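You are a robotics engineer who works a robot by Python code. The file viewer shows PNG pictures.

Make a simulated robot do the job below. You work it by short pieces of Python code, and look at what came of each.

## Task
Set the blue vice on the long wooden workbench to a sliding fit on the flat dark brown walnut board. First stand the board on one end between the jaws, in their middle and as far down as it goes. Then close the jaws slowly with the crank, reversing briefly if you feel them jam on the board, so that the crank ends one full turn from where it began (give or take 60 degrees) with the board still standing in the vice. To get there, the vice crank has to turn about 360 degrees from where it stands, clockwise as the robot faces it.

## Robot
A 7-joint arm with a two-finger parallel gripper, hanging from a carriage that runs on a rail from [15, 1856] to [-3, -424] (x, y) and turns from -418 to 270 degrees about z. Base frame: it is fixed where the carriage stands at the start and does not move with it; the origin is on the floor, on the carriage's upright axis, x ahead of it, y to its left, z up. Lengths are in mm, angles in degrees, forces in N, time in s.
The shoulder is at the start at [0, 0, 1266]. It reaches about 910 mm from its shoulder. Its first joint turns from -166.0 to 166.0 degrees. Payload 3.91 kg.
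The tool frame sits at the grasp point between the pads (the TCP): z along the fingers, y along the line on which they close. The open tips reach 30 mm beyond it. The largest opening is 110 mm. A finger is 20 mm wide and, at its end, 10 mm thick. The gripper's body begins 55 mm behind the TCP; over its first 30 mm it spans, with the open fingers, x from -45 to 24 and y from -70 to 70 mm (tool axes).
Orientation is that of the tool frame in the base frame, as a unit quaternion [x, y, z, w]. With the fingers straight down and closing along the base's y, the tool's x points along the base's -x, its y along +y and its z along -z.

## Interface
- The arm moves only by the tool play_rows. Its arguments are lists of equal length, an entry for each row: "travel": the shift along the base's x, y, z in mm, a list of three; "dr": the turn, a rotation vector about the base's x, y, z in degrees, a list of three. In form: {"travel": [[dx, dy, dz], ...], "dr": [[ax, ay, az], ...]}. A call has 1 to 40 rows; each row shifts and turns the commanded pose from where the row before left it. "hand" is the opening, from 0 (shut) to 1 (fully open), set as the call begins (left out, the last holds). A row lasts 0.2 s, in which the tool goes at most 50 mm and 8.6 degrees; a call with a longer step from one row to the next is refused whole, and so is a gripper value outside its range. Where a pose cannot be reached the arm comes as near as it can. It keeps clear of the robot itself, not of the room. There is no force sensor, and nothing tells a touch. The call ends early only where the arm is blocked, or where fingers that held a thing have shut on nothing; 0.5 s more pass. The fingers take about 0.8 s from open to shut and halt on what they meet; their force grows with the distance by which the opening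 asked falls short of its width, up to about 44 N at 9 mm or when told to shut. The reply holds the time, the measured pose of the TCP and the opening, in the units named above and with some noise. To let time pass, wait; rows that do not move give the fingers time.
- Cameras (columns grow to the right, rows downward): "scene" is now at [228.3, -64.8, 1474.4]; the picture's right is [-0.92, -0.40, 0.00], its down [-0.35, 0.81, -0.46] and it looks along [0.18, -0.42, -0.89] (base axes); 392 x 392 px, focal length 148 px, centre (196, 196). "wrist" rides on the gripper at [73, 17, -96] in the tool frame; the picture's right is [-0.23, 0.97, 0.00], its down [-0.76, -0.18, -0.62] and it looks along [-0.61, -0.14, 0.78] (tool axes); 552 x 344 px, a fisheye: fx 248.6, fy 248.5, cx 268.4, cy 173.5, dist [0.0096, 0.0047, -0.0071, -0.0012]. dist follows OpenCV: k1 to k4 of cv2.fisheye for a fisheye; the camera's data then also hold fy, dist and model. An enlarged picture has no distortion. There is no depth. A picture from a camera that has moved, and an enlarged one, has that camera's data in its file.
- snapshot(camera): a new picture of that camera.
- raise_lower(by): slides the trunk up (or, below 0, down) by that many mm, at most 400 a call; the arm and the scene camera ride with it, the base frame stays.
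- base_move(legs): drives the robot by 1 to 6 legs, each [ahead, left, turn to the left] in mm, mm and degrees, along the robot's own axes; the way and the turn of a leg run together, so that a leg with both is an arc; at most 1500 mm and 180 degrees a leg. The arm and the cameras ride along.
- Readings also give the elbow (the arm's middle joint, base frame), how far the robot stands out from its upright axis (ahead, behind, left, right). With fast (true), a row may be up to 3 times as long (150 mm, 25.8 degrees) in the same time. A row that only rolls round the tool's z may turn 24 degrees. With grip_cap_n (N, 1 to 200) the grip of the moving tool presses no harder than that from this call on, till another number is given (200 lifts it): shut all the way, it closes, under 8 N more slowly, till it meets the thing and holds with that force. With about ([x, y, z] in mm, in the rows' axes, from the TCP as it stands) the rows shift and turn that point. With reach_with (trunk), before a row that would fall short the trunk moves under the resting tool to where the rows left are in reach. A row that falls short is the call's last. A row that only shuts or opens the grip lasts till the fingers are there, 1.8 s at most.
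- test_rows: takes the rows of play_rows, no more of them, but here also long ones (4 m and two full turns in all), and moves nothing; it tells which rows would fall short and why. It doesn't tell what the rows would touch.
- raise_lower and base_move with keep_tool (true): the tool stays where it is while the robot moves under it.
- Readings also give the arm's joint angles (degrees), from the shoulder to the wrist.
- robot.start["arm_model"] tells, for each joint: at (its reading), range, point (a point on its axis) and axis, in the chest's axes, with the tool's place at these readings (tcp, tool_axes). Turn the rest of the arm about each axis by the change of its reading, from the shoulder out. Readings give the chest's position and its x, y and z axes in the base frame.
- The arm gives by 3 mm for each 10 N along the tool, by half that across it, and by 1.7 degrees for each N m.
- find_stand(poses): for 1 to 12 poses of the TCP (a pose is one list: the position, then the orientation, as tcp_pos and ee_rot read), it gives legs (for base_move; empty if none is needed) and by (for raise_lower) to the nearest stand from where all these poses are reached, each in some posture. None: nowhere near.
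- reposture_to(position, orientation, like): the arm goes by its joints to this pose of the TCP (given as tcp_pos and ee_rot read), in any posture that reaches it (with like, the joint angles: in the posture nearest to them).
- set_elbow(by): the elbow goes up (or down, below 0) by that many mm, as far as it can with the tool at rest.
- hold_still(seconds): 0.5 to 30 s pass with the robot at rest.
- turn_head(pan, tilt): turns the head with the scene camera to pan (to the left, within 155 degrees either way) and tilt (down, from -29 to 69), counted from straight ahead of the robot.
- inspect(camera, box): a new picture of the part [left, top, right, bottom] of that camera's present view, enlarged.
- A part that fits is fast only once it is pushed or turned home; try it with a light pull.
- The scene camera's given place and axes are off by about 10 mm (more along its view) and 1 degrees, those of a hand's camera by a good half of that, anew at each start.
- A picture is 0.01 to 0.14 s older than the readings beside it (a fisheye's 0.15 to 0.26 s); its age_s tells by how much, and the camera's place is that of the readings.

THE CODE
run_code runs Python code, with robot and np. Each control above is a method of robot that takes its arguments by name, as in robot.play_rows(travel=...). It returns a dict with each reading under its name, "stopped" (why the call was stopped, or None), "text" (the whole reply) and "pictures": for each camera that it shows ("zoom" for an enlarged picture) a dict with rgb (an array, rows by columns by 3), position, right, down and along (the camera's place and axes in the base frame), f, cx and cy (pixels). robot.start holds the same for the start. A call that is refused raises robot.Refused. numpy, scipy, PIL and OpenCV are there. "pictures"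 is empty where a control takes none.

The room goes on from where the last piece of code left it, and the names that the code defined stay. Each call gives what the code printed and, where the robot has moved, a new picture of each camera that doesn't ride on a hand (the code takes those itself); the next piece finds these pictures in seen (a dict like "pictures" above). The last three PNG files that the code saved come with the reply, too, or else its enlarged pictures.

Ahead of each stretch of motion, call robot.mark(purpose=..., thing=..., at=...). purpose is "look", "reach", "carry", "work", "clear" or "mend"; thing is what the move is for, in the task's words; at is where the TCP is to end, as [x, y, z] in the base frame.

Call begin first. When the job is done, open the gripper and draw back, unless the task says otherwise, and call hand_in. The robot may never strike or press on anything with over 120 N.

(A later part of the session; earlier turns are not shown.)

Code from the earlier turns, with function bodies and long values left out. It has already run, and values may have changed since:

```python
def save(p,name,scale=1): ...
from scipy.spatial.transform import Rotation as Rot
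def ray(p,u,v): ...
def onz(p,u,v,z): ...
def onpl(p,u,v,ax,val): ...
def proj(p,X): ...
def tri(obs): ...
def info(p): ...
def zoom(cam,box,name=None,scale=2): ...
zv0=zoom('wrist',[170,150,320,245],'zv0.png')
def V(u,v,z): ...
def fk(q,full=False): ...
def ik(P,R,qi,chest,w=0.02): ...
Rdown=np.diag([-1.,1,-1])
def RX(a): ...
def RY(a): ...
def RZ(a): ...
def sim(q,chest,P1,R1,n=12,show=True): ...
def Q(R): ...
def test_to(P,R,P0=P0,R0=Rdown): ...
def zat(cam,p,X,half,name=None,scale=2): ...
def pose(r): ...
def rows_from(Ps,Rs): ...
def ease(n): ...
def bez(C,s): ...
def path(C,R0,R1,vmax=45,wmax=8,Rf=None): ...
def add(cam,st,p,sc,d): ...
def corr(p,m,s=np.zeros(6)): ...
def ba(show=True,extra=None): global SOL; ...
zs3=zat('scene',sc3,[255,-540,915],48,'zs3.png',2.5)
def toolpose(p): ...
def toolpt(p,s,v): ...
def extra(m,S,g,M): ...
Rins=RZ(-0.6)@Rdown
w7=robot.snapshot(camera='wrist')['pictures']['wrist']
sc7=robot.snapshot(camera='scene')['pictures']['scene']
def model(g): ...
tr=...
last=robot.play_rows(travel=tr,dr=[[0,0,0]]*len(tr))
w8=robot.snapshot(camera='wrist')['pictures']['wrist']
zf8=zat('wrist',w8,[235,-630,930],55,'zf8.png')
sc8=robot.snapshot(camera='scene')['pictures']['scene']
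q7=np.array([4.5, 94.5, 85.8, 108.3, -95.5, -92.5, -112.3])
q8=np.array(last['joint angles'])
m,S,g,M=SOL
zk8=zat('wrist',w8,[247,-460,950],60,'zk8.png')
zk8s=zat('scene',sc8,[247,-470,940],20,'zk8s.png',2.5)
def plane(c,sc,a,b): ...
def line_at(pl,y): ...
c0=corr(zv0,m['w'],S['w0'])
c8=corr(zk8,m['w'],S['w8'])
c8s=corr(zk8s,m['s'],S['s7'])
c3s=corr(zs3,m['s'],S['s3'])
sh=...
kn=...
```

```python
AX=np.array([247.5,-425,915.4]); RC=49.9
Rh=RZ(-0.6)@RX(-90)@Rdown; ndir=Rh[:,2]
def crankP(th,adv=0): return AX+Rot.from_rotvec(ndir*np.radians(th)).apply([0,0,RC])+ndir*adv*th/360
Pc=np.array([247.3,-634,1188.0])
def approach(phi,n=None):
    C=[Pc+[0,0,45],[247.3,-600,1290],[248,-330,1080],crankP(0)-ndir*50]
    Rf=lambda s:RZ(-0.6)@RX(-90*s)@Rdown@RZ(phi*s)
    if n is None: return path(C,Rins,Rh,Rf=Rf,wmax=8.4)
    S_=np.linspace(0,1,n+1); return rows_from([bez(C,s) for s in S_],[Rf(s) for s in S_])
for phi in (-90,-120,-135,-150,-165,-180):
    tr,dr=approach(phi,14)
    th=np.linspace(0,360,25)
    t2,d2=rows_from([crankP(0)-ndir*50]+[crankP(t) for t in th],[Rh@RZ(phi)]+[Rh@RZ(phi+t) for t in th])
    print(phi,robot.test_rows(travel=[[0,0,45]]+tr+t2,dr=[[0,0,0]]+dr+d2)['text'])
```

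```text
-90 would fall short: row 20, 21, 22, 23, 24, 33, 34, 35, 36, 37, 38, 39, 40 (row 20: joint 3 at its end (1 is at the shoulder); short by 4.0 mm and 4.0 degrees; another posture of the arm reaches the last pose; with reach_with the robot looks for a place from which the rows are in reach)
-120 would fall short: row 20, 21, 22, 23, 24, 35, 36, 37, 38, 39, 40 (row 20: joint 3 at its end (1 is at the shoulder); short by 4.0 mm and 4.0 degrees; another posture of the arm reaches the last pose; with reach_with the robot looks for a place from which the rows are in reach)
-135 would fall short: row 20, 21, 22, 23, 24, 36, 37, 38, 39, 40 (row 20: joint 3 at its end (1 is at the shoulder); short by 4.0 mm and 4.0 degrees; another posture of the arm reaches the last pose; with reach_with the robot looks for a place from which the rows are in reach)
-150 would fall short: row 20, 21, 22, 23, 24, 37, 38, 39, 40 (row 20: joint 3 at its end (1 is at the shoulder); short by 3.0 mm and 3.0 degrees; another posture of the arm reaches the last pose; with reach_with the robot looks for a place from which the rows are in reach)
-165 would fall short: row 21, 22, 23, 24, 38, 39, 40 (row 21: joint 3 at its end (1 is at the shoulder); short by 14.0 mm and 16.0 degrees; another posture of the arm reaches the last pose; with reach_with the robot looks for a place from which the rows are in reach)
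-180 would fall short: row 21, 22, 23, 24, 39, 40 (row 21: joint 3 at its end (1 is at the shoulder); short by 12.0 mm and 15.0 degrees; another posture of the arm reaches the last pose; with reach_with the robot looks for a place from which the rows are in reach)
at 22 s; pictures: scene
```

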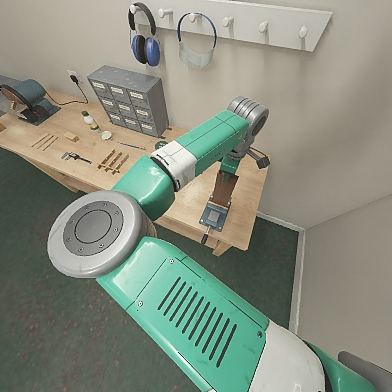

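```python
def approach2(phi,dy,n):
    sh=np.array([0,-dy,0])
    C=[Pc+[0,0,45],crankP(0)-ndir*50+sh]
    Rf=lambda s:RZ(-0.6)@RX(-90*s)@Rdown@RZ(phi*s)
    S_=np.linspace(0,1,n+1); return [bez(C,s) for s in S_],[Rf(s) for s in S_]
for dy in (160,220,280):
    for phi in (-90,-135,-160,-180):
        Ps,Rs=approach2(phi,dy,14); tr,dr=rows_from(Ps,Rs)
        th=np.linspace(0,360,25)
        t2,d2=rows_from([crankP(0)-ndir*50]+[crankP(t) for t in th],[Rh@RZ(phi)]+[Rh@RZ(phi+t) for t in th])
        print(dy,phi,robot.test_rows(travel=[[0,0,45]]+tr+t2,dr=[[0,0,0]]+dr+d2)['text'][:190])
    q=q8.copy(); ch=np.array([-1,-238,1401.])
    Ps,Rs=approach2(-135,dy,14)
    for P,R in zip(Ps,Rs): q,e=ik(P,R,q,ch)
    print('  ',q.round(0),round(e,1))
    for t in th:
        q,e=ik(crankP(t)+[0,-dy,0],Rh@RZ(-135+t*.8),q,ch)
        if t%90==0: print('  ',t,q.round(0),round(e,1),(fk(q,True)[2][3]+ch+[0,dy,0]).round(0))
```

```text
160 -90 every row is in reach
160 -135 would fall short: row 36, 37, 38, 39, 40 (row 36: joint 3, 7 at its end (1 is at the shoulder); short by 4.0 mm and 6.0 degrees; another posture of the arm reaches the last pose; with reach_
160 -160 would fall short: row 38, 39, 40 (row 38: joint 3, 7 at its end (1 is at the shoulder); short by 6.0 mm and 8.0 degrees; another posture of the arm reaches the last pose; with reach_with the
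160 -180 would fall short: row 40 (row 40: joint 3, 7 at its end (1 is at the shoulder); short by 15.0 mm and 17.0 degrees; another posture of the arm reaches the last pose; with reach_with the robot
   [ -88.   29.  139.   99. -124.  -43. -116.] 0.0
   0.0 [ -84.   24.  136.   96. -119.  -40. -118.] 0.0 [  38.   36. 1064.]
   90.0 [ -87.   25.  147.   91. -131.  -38.  -30.] 0.0 [  26.   40. 1065.]
   180.0 [ -95.   11.  138.   73. -118.  -55.   41.] 0.0 [  21.  -34. 1047.]
   270.0 [ -98.    7.  131.   79. -105.  -60.   99.] 0.0 [  24.  -55. 1045.]
   360.0 [-103.   18.  146.   96. -108.  -48.  165.] 0.0 [   2.    5. 1053.]
220 -90 every row is in reach
220 -135 would fall short: row 36, 37, 38, 39, 40 (row 36: joint 7 at its end (1 is at the shoulder); short by 7.0 mm and 8.0 degrees; another posture of the arm reaches the last pose; with reach_wit
220 -160 would fall short: row 38, 39, 40 (row 38: joint 3, 7 at its end (1 is at the shoulder); short by 6.0 mm and 8.0 degrees; another posture of the arm reaches the last pose; with reach_with the
220 -180 would fall short: row 40 (row 40: joint 3, 7 at its end (1 is at the shoulder); short by 14.0 mm and 16.0 degrees; another posture of the arm reaches the last pose; with reach_with the robot
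   [ -37.   53.  136.  109.  -90.   19. -172.] 69.2
   0.0 [ -32.   48.  130.  104.  -90.   15. -172.] 60.6 [ 223.   89. 1144.]
   90.0 [  -2.   59.  147.   86.  -85.   56. -128.] 0.0 [ 289.  -30. 1192.]
   180.0 [  2.  54. 145.  67. -76.  58. -71.] 0.0 [ 266.  -47. 1165.]
   270.0 [ -5.  59. 140.  73. -69.  51.  -4.] 0.0 [ 291.  -15. 1194.]
   360.0 [-22.  54. 133.  92. -59.  33.  75.] 0.0 [ 264.   57. 1173.]
280 -90 every row is in reach
280 -135 would fall short: row 36, 37, 38, 39, 40 (row 36: joint 7 at its end (1 is at the shoulder); short by 6.0 mm and 8.0 degrees; another posture of the arm reaches the last pose; with reach_wit
280 -160 would fall short: row 38, 39, 40 (row 38: joint 7 at its end (1 is at the shoulder); short by 5.0 mm and 8.0 degrees; another posture of the arm reaches the last pose; with reach_with the ro
280 -180 would fall short: row 40 (row 40: joint 7 at its end (1 is at the shoulder); short by 15.0 mm and 18.0 degrees; another posture of the arm reaches the last pose; with reach_with the robot lo
   [ -31.   47.  128.  103.  -90.   14. -172.] 59.3
   0.0 [ -23.   42.  120.   97.  -90.   12. -172.] 53.8 [ 218.  100. 1125.]
   90.0 [   3.   55.  138.   79.  -84.   49. -130.] 0.0 [ 271.    0. 1173.]
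   180.0 [  9.  50. 135.  59. -73.  53. -75.] 0.0 [ 246.  -23. 1150.]
   270.0 [  1.  54. 130.  66. -64.  46.  -8.] 0.0 [ 273.    9. 1174.]
   360.0 [-16.  46. 121.  85. -48.  26.  68.] 0.0 [ 240.   79. 1139.]
at 22 s; pictures: scene
```

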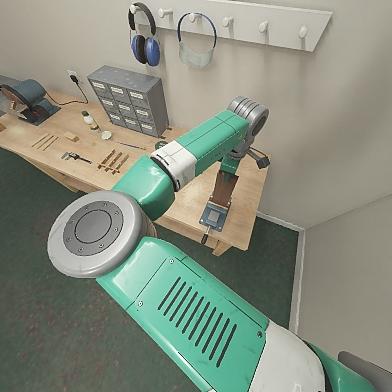

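```python
robot.mark(purpose='clear',thing='walnut board',at=[247,-634,1240])
tr=[[0,0,0]]*3+[[0,0,8],[0,0,16],[0,0,18],[0,0,10]]
last=robot.play_rows(travel=tr,dr=[[0,0,0]]*len(tr),hand=0.45); print(last['text'])
w9=robot.snapshot(camera='wrist')['pictures']['wrist']
zg9=zoom('wrist',[175,0,365,190],'zg9.png')
zs9=zat('scene',sc7,[245,-620,1060],38,'zs9.png',2.5)
```

```text
time_s: 23.8
tcp_pos: [245.8, -632.6, 1239.5]
ee_rot: [0.007, 1.0, 0.0, 0.0]
grip_width: 49.4
joint angles: [4.3, 94.5, 86.4, 108.8, -95.5, -91.9, -112.6]
elbow: [348.7, -302.9, 1430.6]
joints allow a turn about the tool's z of: [280.0, -60.0]
trunk travel left (down, up): [-324.0, 256.0]
robot x, y, heading: [-4.4, -238.6, -0.3]
stands out: [420.0, 94.0, 94.0, 451.0]
chest position: [-1.0, -238.7, 1400.3]
chest axes: [[1.0, -0.0014, 0.0], [0.0014, 1.0, 0.0], [0.0, 0.0, 1.0]]
head pan, tilt: [-66.4, 62.5]
at 24 s; pictures: scene, zg9.png, zs9.png
```

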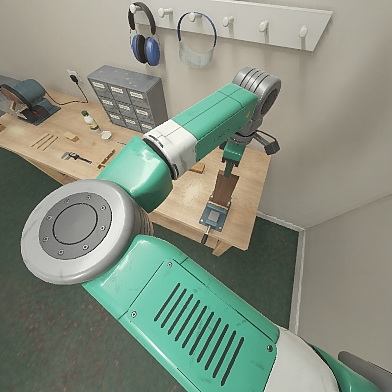

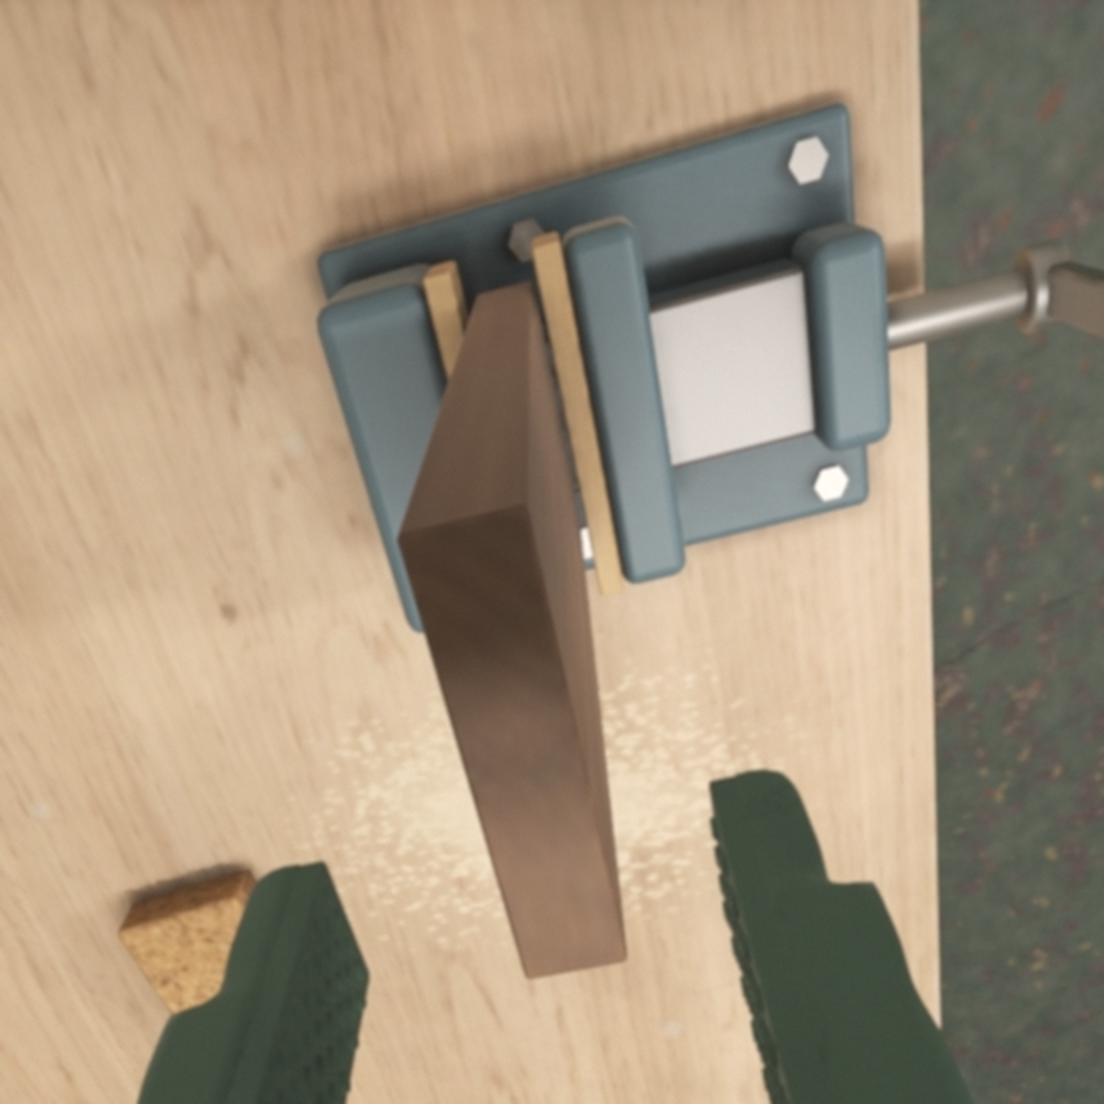

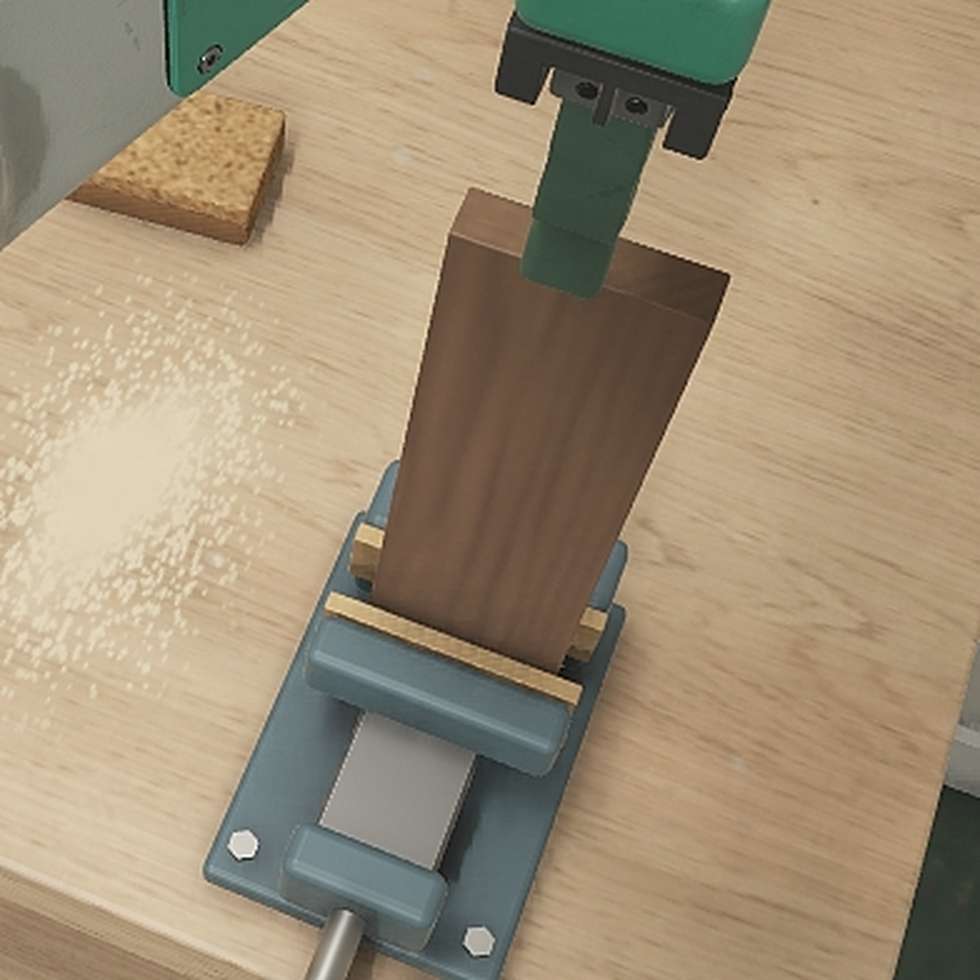

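```python
robot.mark(purpose='reach',thing='vice crank',at=[249,-373,1240])
last=robot.base_move(legs=[[2.1,260,0]]); print(last['text'])
w10=robot.snapshot(camera='wrist')['pictures']['wrist']
Pc=(pose(last)[0]+toolpose(w10)[0])/2; print(Pc)
zk10=zat('wrist',w10,[247,-530,940],85,'zk10.png')
sc10=robot.snapshot(camera='scene')['pictures']['scene']
zs10=zat('scene',sc10,[245,-560,1010],38,'zs10.png',2.5)
def approach3(phi):
    C=[Pc,crankP(0)-ndir*55]
    Rf=lambda s:RZ(-0.6)@RX(-90*s)@Rdown@RZ(phi*s)
    return path(C,Rins,Rh,Rf=Rf,wmax=8.4)
for phi in (-45,-60,-75,-90,-105,-120,-180,-195):
    tr,dr=approach3(phi)
    th=np.linspace(0,360,40-len(tr))
    t2,d2=rows_from([crankP(0)-ndir*55]+[crankP(t) for t in th],[Rh@RZ(phi)]+[Rh@RZ(phi+t) for t in th])
    print(phi,len(tr),robot.test_rows(travel=tr+t2,dr=dr+d2)['text'][:190])
```

```text
time_s: 25.8
tcp_pos: [248.5, -375.4, 1238.6]
ee_rot: [0.008, 1.0, 0.0, 0.0]
grip_width: 49.4
joint angles: [4.3, 94.4, 86.4, 108.8, -95.5, -91.9, -112.6]
elbow: [350.4, -46.1, 1429.4]
trunk travel left (down, up): [-322.0, 258.0]
robot x, y, heading: [-2.2, 22.5, -0.4]
stands out: [420.0, 94.0, 94.0, 451.0]
chest position: [1.0, 19.9, 1399.9]
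chest axes: [[1.0, -0.0013, 0.0], [0.0013, 1.0, 0.0], [0.0, 0.0, 1.0]]
head pan, tilt: [-66.4, 62.5]
[ 248.9  -375.3  1238.63]
-45 14 every row is in reach
-60 15 every row is in reach
-75 16 every row is in reach
-90 17 every row is in reach
-105 19 every row is in reach
-120 20 would fall short: row 36, 37, 38, 39, 40 (row 36: joint 7 at its end (1 is at the shoulder); short by 8.0 mm and 9.0 degrees; another posture of the arm reaches the last pose; with reach_wit
-180 26 would fall short: row 40 (row 40: joint 7 at its end (1 is at the shoulder); short by 14.0 mm and 17.0 degrees; another posture of the arm reaches the last pose; with reach_with the robot lo
-195 28 every row is in reach
at 26 s; pictures: scene, zk10.png, zs10.png
```

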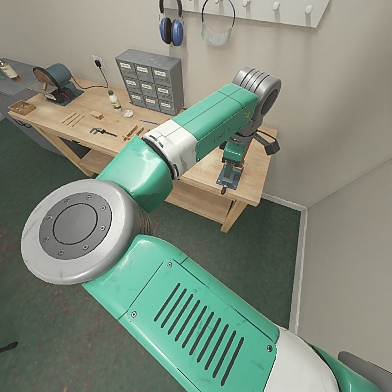

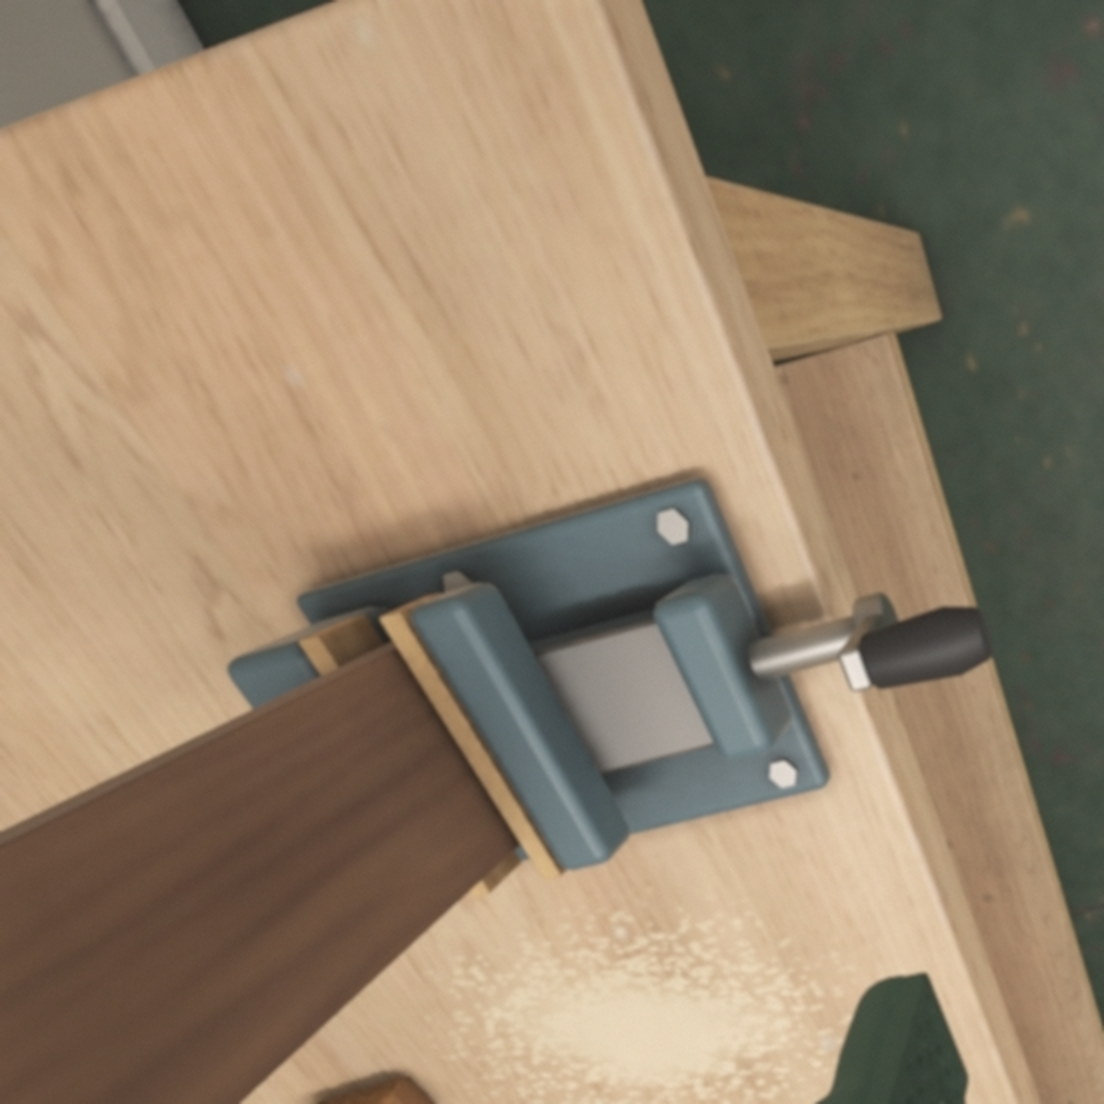

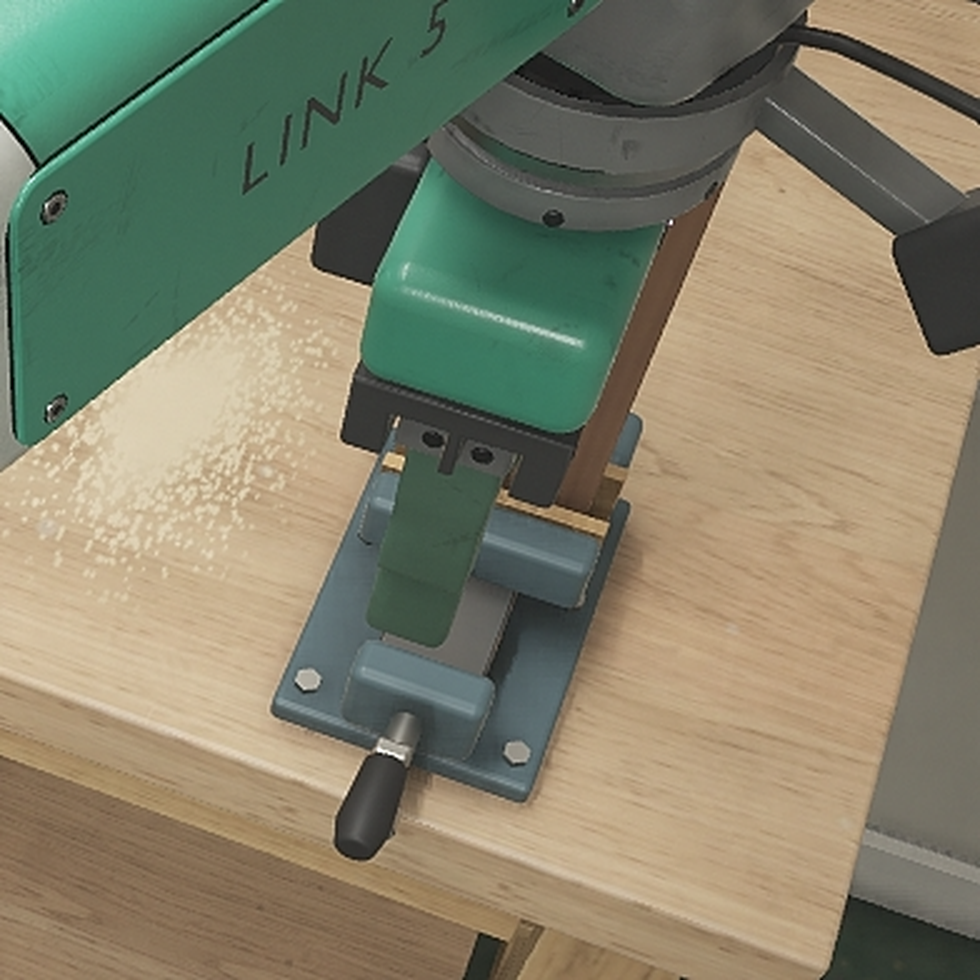

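```python
PHI=-75
tr,dr=approach3(PHI)
robot.mark(purpose='reach',thing='vice crank',at=[248,-370,965])
last=robot.play_rows(travel=tr,dr=dr); print(last['text'])
w11=robot.snapshot(camera='wrist')['pictures']['wrist']; save(w11,'w11.png',2); print(toolpose(w11))
print(np.degrees(Rot.from_matrix(pose(last)[1]@(Rh@RZ(PHI)).T).as_rotvec()))
zk11=zat('wrist',w11,[247,-480,940],85,'zk11.png')
```

```text
time_s: 29.5
tcp_pos: [247.3, -370.3, 967.1]
ee_rot: [-0.425, 0.566, -0.558, -0.432]
grip_width: 49.4
joint angles: [-25.7, 54.3, 134.1, 93.9, -55.1, 32.0, -154.6]
elbow: [258.5, 115.9, 1170.7]
joints allow a turn about the tool's z of: [360.0, -20.0]
trunk travel left (down, up): [-322.0, 258.0]
robot x, y, heading: [-2.7, 19.7, 0.2]
stands out: [338.0, 98.0, 172.0, 421.0]
chest position: [-0.3, 21.1, 1400.1]
chest axes: [[1.0, -0.0013, 0.0], [0.0013, 1.0, 0.0], [0.0, 0.0, 1.0]]
head pan, tilt: [-66.4, 62.5]
(array([ 246.57, -369.63,  965.68]), array([[-0.26, -0.97, -0.02],
       [ 0.  ,  0.02, -1.  ],
       [ 0.97, -0.26, -0.  ]]))
[ 0.17 -0.35 -0.25]
at 30 s; pictures: scene, w11.png, zk11.png
```

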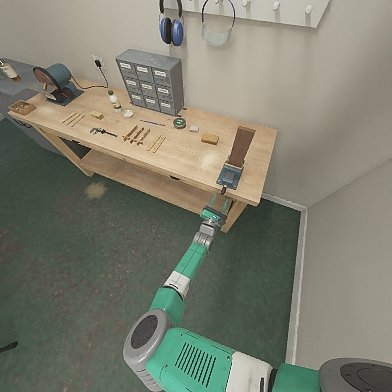

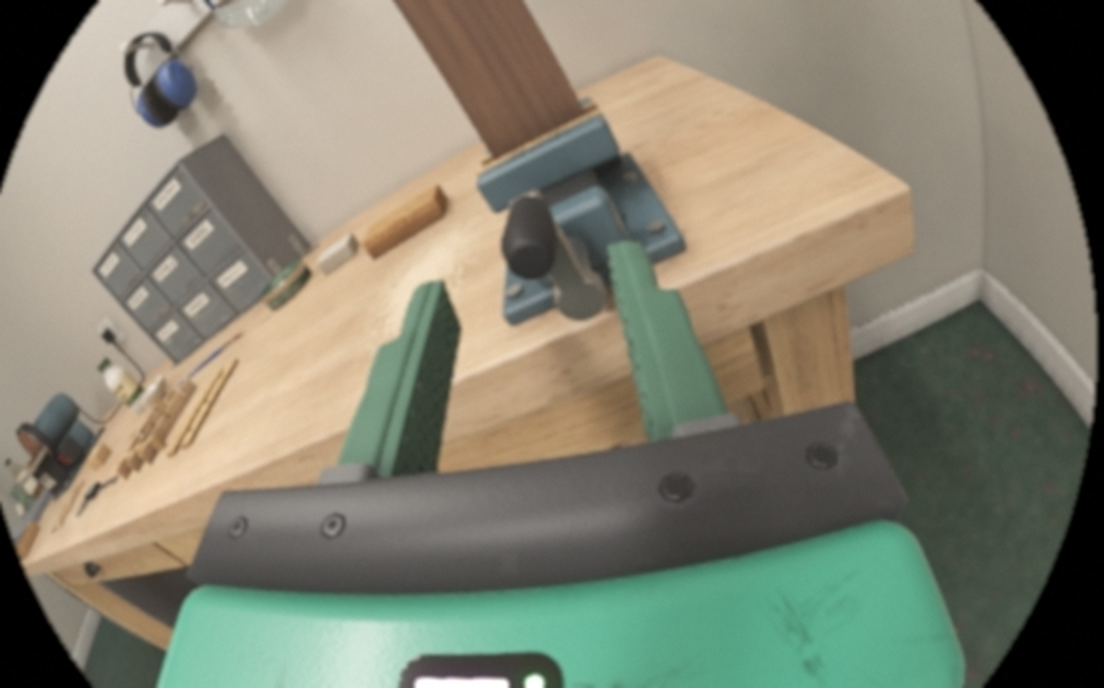

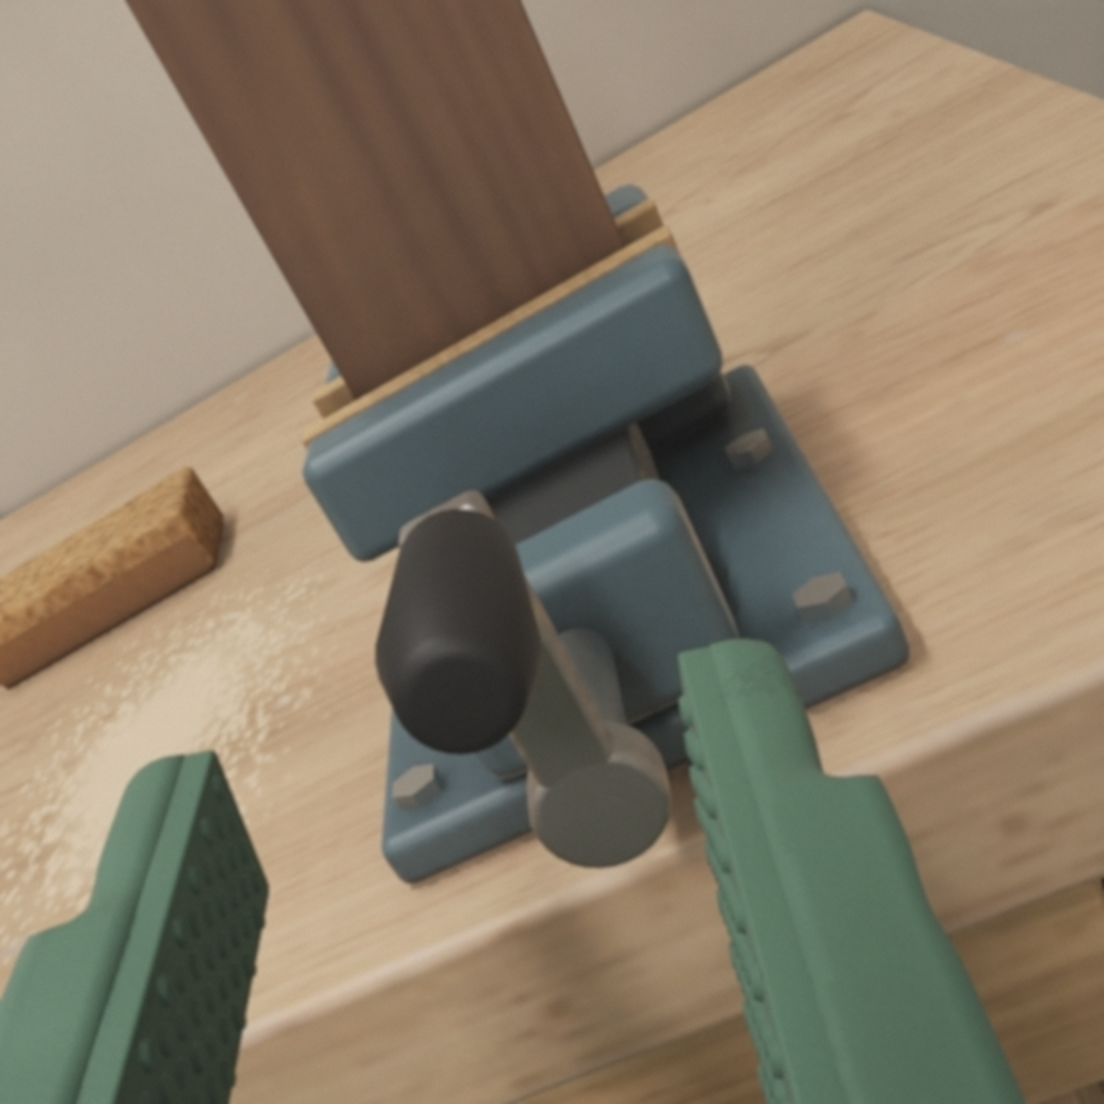

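```python
add('w','w10',zk10,2,{'bolt1':(672,526),'bolt3':(782,773),'mn':(379,616),'mf':(550,879),'armtop':(854,670)})
add('w','w11',zk11,2,{'bolt1':(820,590),'bolt3':(414,781),'bolt2':(746,443),'mn':(664,224),'mf':(302,436),'fn':(654,204),'ff':(313,400)})
add('s','s10',zs10,2.5,{'bolt1':(516,751),'bolt3':(308,679),'armtop':(394,745)})
ba(extra=extra); m,S,g,M=SOL
c11=corr(zk11,m['w'],S['w11']); T11=toolpt(w11,S['w11'],[0,0,0])
c0=corr(zv0,m['w'],S['w0']); c8=corr(zk8,m['w'],S['w8']); c8s=corr(zk8s,m['s'],S['s7']); c3s=corr(zs3,m['s'],S['s3'])
sh=[plane(c0,2,(695,524),(826,504)),plane(c8,2,(110,635),(270,595)),plane(c8s,2.5,(580,368),(531,485)),plane(c3s,2.5,(497,578),(476,627))]
kn=[plane(c0,2,(885,611),(985,595)),plane(c8,2,(430,607),(560,573)),plane(c8s,2.5,(499,555),(437,712)),plane(c3s,2.5,(451,668),(409,772))]
print('shaft',line_at(sh,-480)[0],'knob',line_at(kn,-430)[0])
print('tcp',T11,'knob end',onpl(c11,459/2,708/2,1,-420.5),'hub',onpl(c11,601/2,815/2,1,-461.5))
```

```text
rms 0.79 mounts {'s': array([-1.98, -1.01,  0.99,  0.36,  0.28,  0.67]), 'w': array([ 0.66, -1.85, -7.63,  0.11,  0.42,  0.1 ])}
{'bx': (632.7, 0.7), 'by': (-470.8, 0.8), 'H': (878.7, 0.7), 'byaw': (5.5, 0.1), 'L': (259.6, 0.9), 'W': (74.5, 0.3), 'T': (17.0, 0.1), 'vx': (245.4, 0.8), 'vy': (-645.7, 0.7), 'vz': (953.9, 0.9), 'vyaw': (-0.6, 0.1), 'vw': (99.3, 0.3), 'gap': (24.5, 0.2), 'lh': (28.5, 0.4), 'bo': (47.9, 0.1), 'b1y': (112.2, 0.3), 'b2y': (22.6, 0.2), 'bz': (897.5, 1.0), 'tz': (29.8, 0.6), 'tx': (9.8, 0.1), 'ty': (25.9, 0.2), 'hx': (246.2, 0.7), 'hy': (-636.4, 0.8), 'hz': (979.9, 1.7), 'hyaw': (0.1, 0.6)}
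{'armtop': array([ 247.55, -466.  ,  971.02])}
{'s0': array([ 0.18, -0.04, -0.1 ]), 's1': array([-0.15, -0.12, -0.22]), 's10': array([0.03, 0.12, 0.01]), 's2': array([-0.2 , -0.12,  0.03]), 's3': array([0.32, 0.16, 0.15]), 's4': array([-0.07, -0.1 , -0.01]), 's7': array([-0.03,  0.1 ,  0.15]), 'w0': array([0.98, 0.61, 0.33]), 'w1': array([-0.24,  0.08, -0.42]), 'w10': array([-0.16, -0.04,  0.9 ]), 'w11': array([ 0.51, -0.69,  0.08]), 'w2': array([-0.57,  1.49,  0.06]), 'w3': array([-0.13, -0.96,  0.17]), 'w4': array([ 0.24,  0.86, -0.25]), 'w7': array([-0.72, -1.65, -0.79]), 'w8': array([ 0.04,  0.31, -0.08])}
[('w8', 'mn', 3.4), ('w7', 'fn', 3.1), ('w10', 'mf', 3.0), ('w2', 'bB2', 2.7)]
shaft [247.44 915.21] knob [247.33 965.07]
tcp [ 247.09 -370.34  965.78] knob end [ 247.82 -420.5   963.87] hub [ 247.05 -461.5   914.94]
at 30 s; pictures: none, as the robot has not moved
```

```python
tr,dr=path([[0,0,0],[0.2,-55,-1.1]],Rh,Rh,vmax=18)
robot.mark(purpose='reach',thing='vice crank',at=[247,-425,965])
last=robot.play_rows(travel=tr,dr=dr,hand=0.36); print(last['tcp_pos'],last['stopped'],last['joint angles'])
last=robot.play_rows(travel=[[0,0,0]],dr=[[0,0,0]],hand=0); print(last['text']); lastg=last
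w12=robot.snapshot(camera='wrist')['pictures']['wrist']
zk12=zoom('wrist',[175,20,365,210],'zk12.png')
sc12=robot.snapshot(camera='scene')['pictures']['scene']
zs12=zat('scene',sc12,[245,-540,980],38,'zs12.png',2.5)
def crank_rows(th,adv=0,k=1.0):
    return rows_from([crankP(t,adv) for t in th],[Rh@RZ(PHI+k*t) for t in th])
t2,d2=crank_rows(np.linspace(0,360,41)); print(robot.test_rows(travel=t2,dr=d2)['text'])
```

```text
[245.6, -422.8, 964.9] None [-17.9, 50.1, 127.0, 88.2, -56.0, 29.2, -154.5]
time_s: 31.5
tcp_pos: [246.0, -422.6, 965.3]
ee_rot: [-0.425, 0.566, -0.559, -0.432]
grip_width: 21.1
joint angles: [-18.0, 50.1, 127.0, 88.2, -56.0, 29.2, -154.4]
elbow: [254.8, 73.0, 1153.7]
joints allow a turn about the tool's z of: [360.0, -20.0]
trunk travel left (down, up): [-322.0, 258.0]
robot x, y, heading: [-2.7, 19.7, 0.2]
stands out: [336.0, 96.0, 128.0, 474.0]
chest position: [-0.3, 21.1, 1400.2]
chest axes: [[1.0, -0.0013, 0.0001], [0.0013, 1.0, 0.0], [-0.0001, 0.0, 1.0]]
head pan, tilt: [-66.4, 62.5]
every row is in reach
at 32 s; pictures: scene, zk12.png, zs12.png
```

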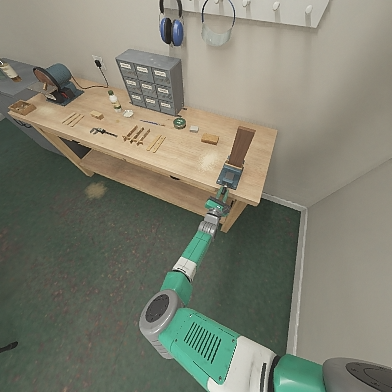

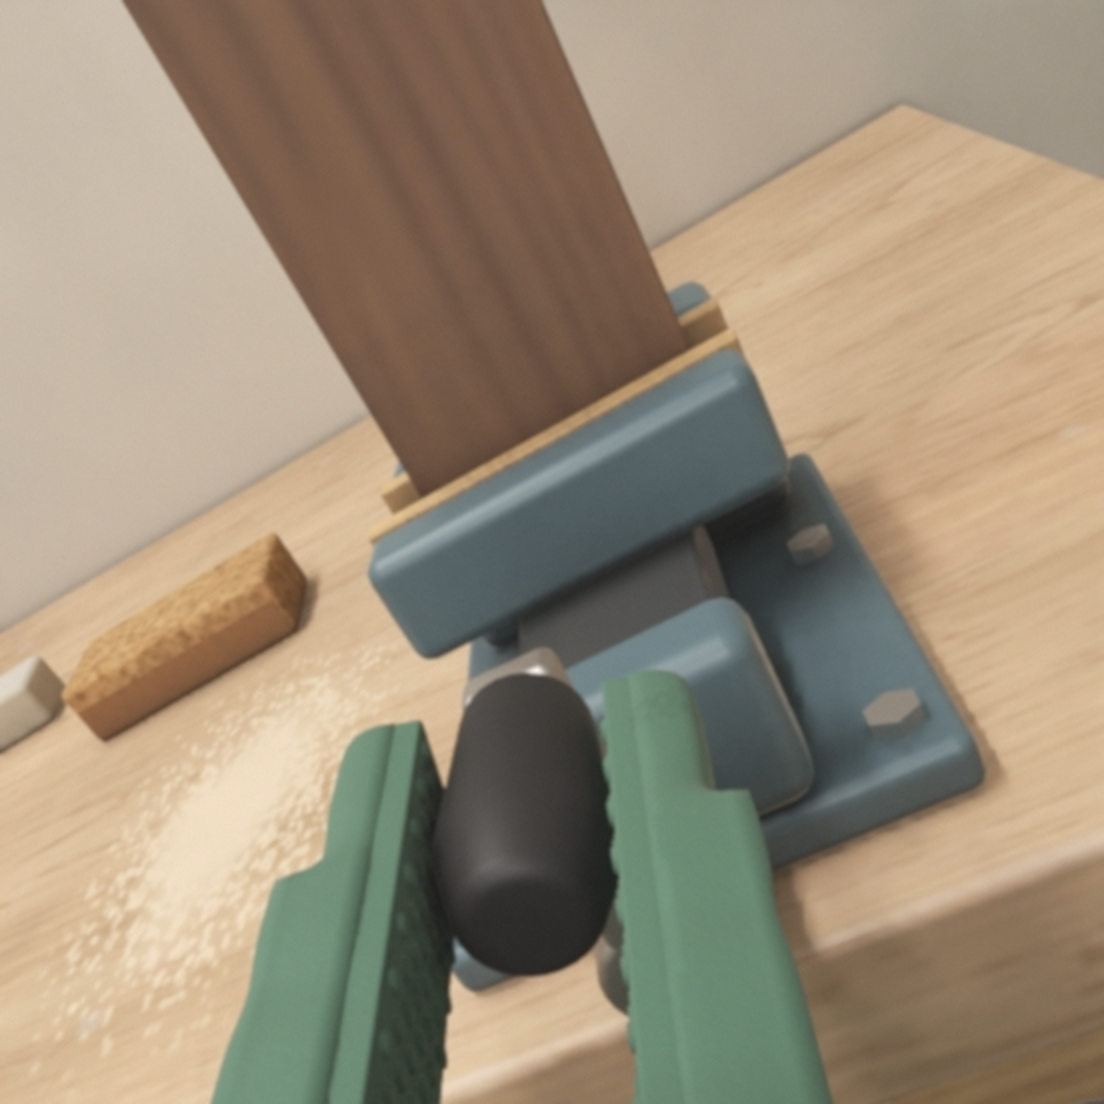

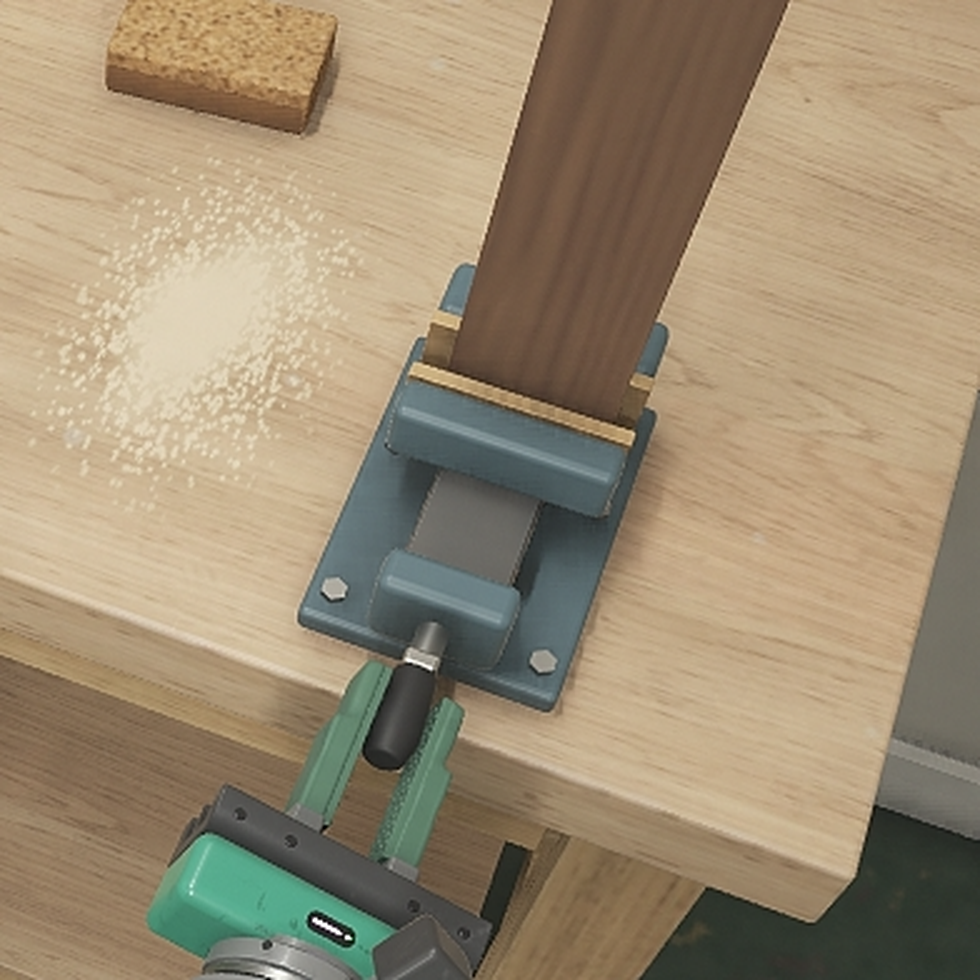

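```python
def crank_state(r):
    P=np.array(r['tcp_pos'])-AX
    return dict(ang=round(float(np.degrees(np.arctan2(-P[0],P[2]))%360),1),rad=round(float(np.hypot(P[0],P[2])),1),y=r['tcp_pos'][1],grip=r['grip_width'],stopped=r['stopped'],q=r['joint angles'])
t2,d2=crank_rows(120*ease(18))
robot.mark(purpose='work',thing='vice crank',at=[float(x) for x in crankP(120)])
last=robot.play_rows(travel=t2,dr=d2); print(crank_state(last))
print(np.degrees(Rot.from_matrix(pose(last)[1]@(Rh@RZ(PHI+120)).T).as_rotvec()))
zk13=zoom('wrist',[175,20,365,210],'zk13.png')
zs13=zat('scene',sc12,[245,-540,980],38,'zs13.png',2.5)
```

```text
{'ang': 119.7, 'rad': 51.5, 'y': -422.5, 'grip': 21.1, 'stopped': None, 'q': [-29.9, 28.1, 121.2, 75.6, -7.6, 28.3, -62.0]}
[ 0.17 -0.05 -0.03]
at 36 s; pictures: scene, zk13.png, zs13.png
```

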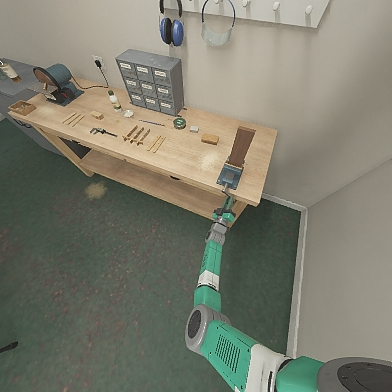

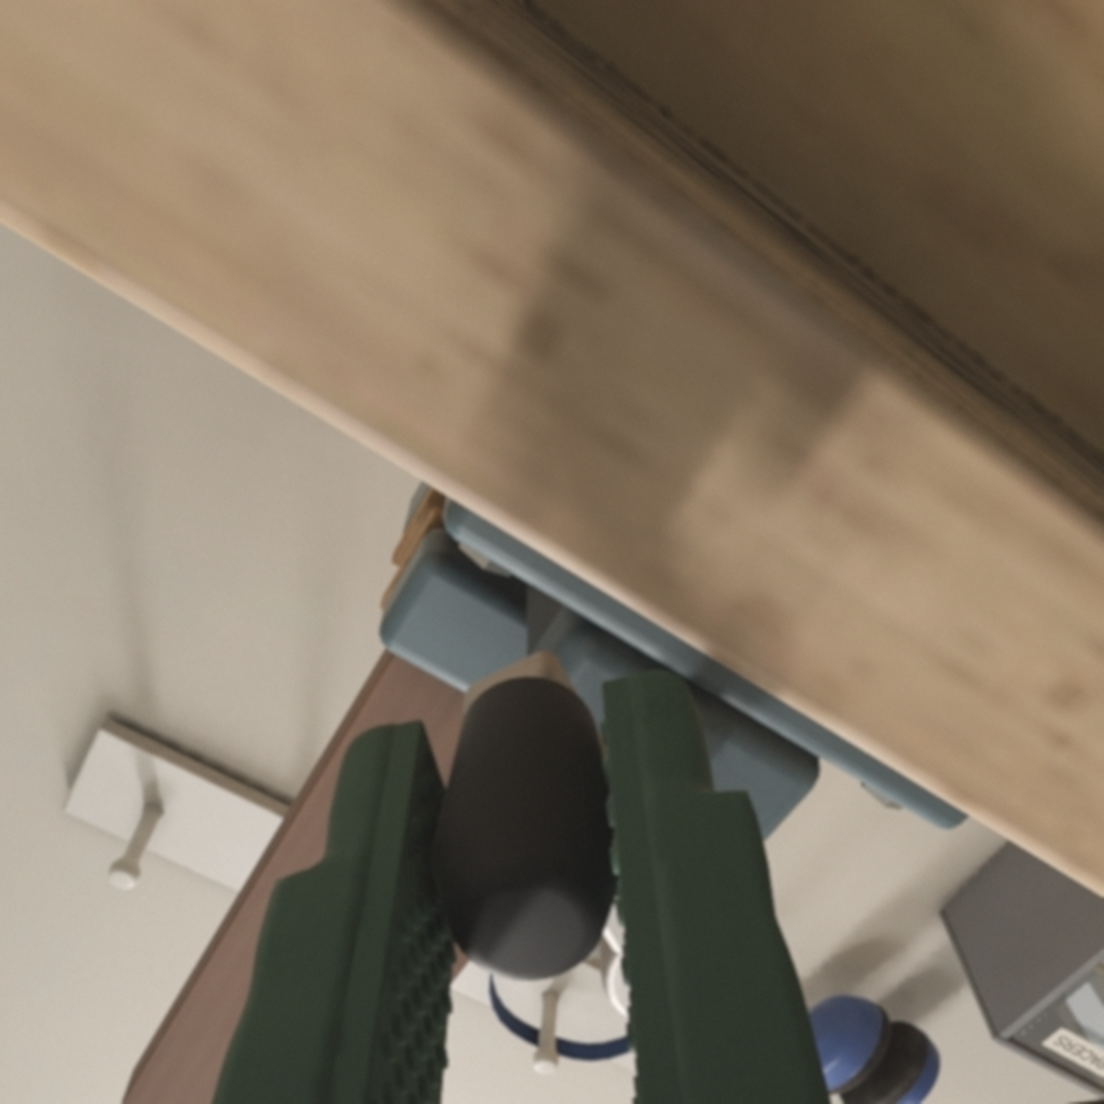

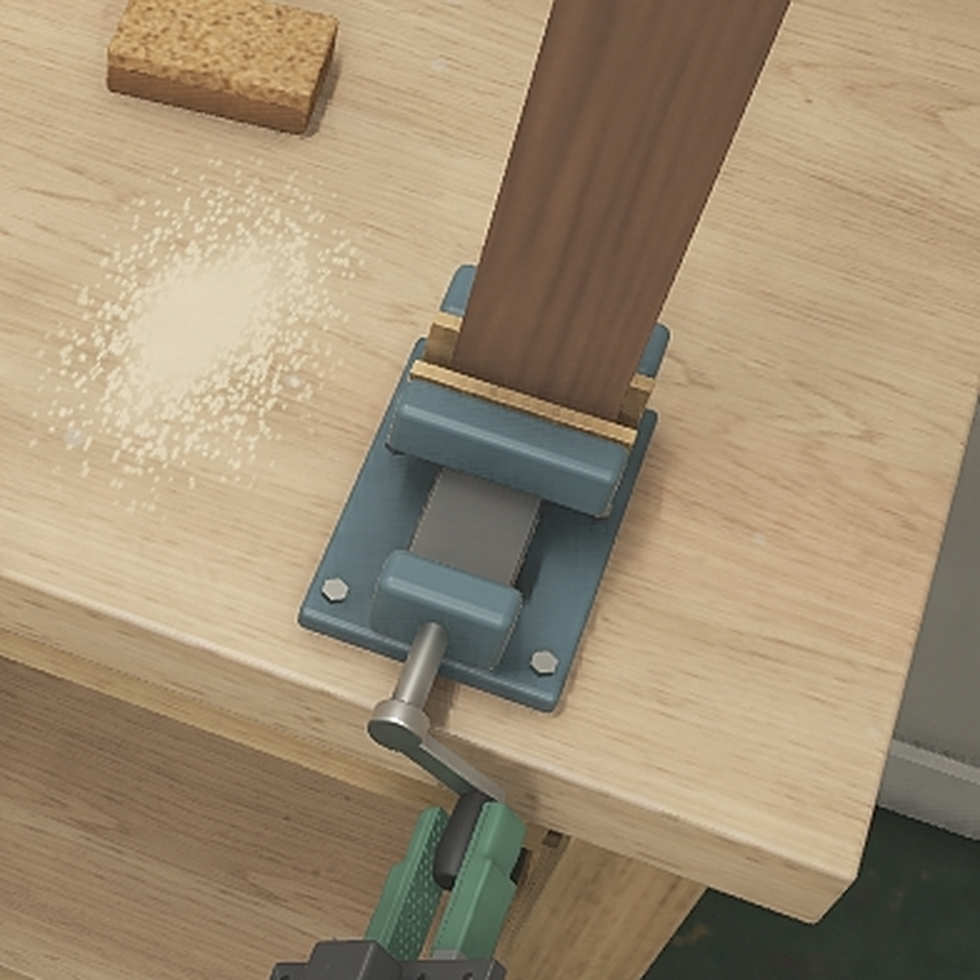

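```python
t2,d2=crank_rows(np.linspace(120,360,36)); print(robot.test_rows(travel=t2,dr=d2)['text'])
t2,d2=crank_rows(120+170*ease(25))
robot.mark(purpose='work',thing='vice crank',at=[float(x) for x in crankP(290)])
last=robot.play_rows(travel=t2,dr=d2); print(crank_state(last))
print(np.degrees(Rot.from_matrix(pose(last)[1]@(Rh@RZ(PHI+290)).T).as_rotvec()))
zk14=zoom('wrist',[175,20,365,210],'zk14.png')
zs14=zat('scene',sc12,[245,-540,980],38,'zs14.png',2.5)
t2,d2=crank_rows(290+70*ease(14)); print(robot.test_rows(travel=t2,dr=d2)['text'])
```

```text
every row is in reach
{'ang': 290.3, 'rad': 49.3, 'y': -422.9, 'grip': 21.1, 'stopped': None, 'q': [-31.5, 16.8, 92.2, 74.3, 51.0, 37.4, 61.1]}
[0.12 0.36 0.21]
every row is in reach
at 41 s; pictures: scene, zk14.png, zs14.png
```

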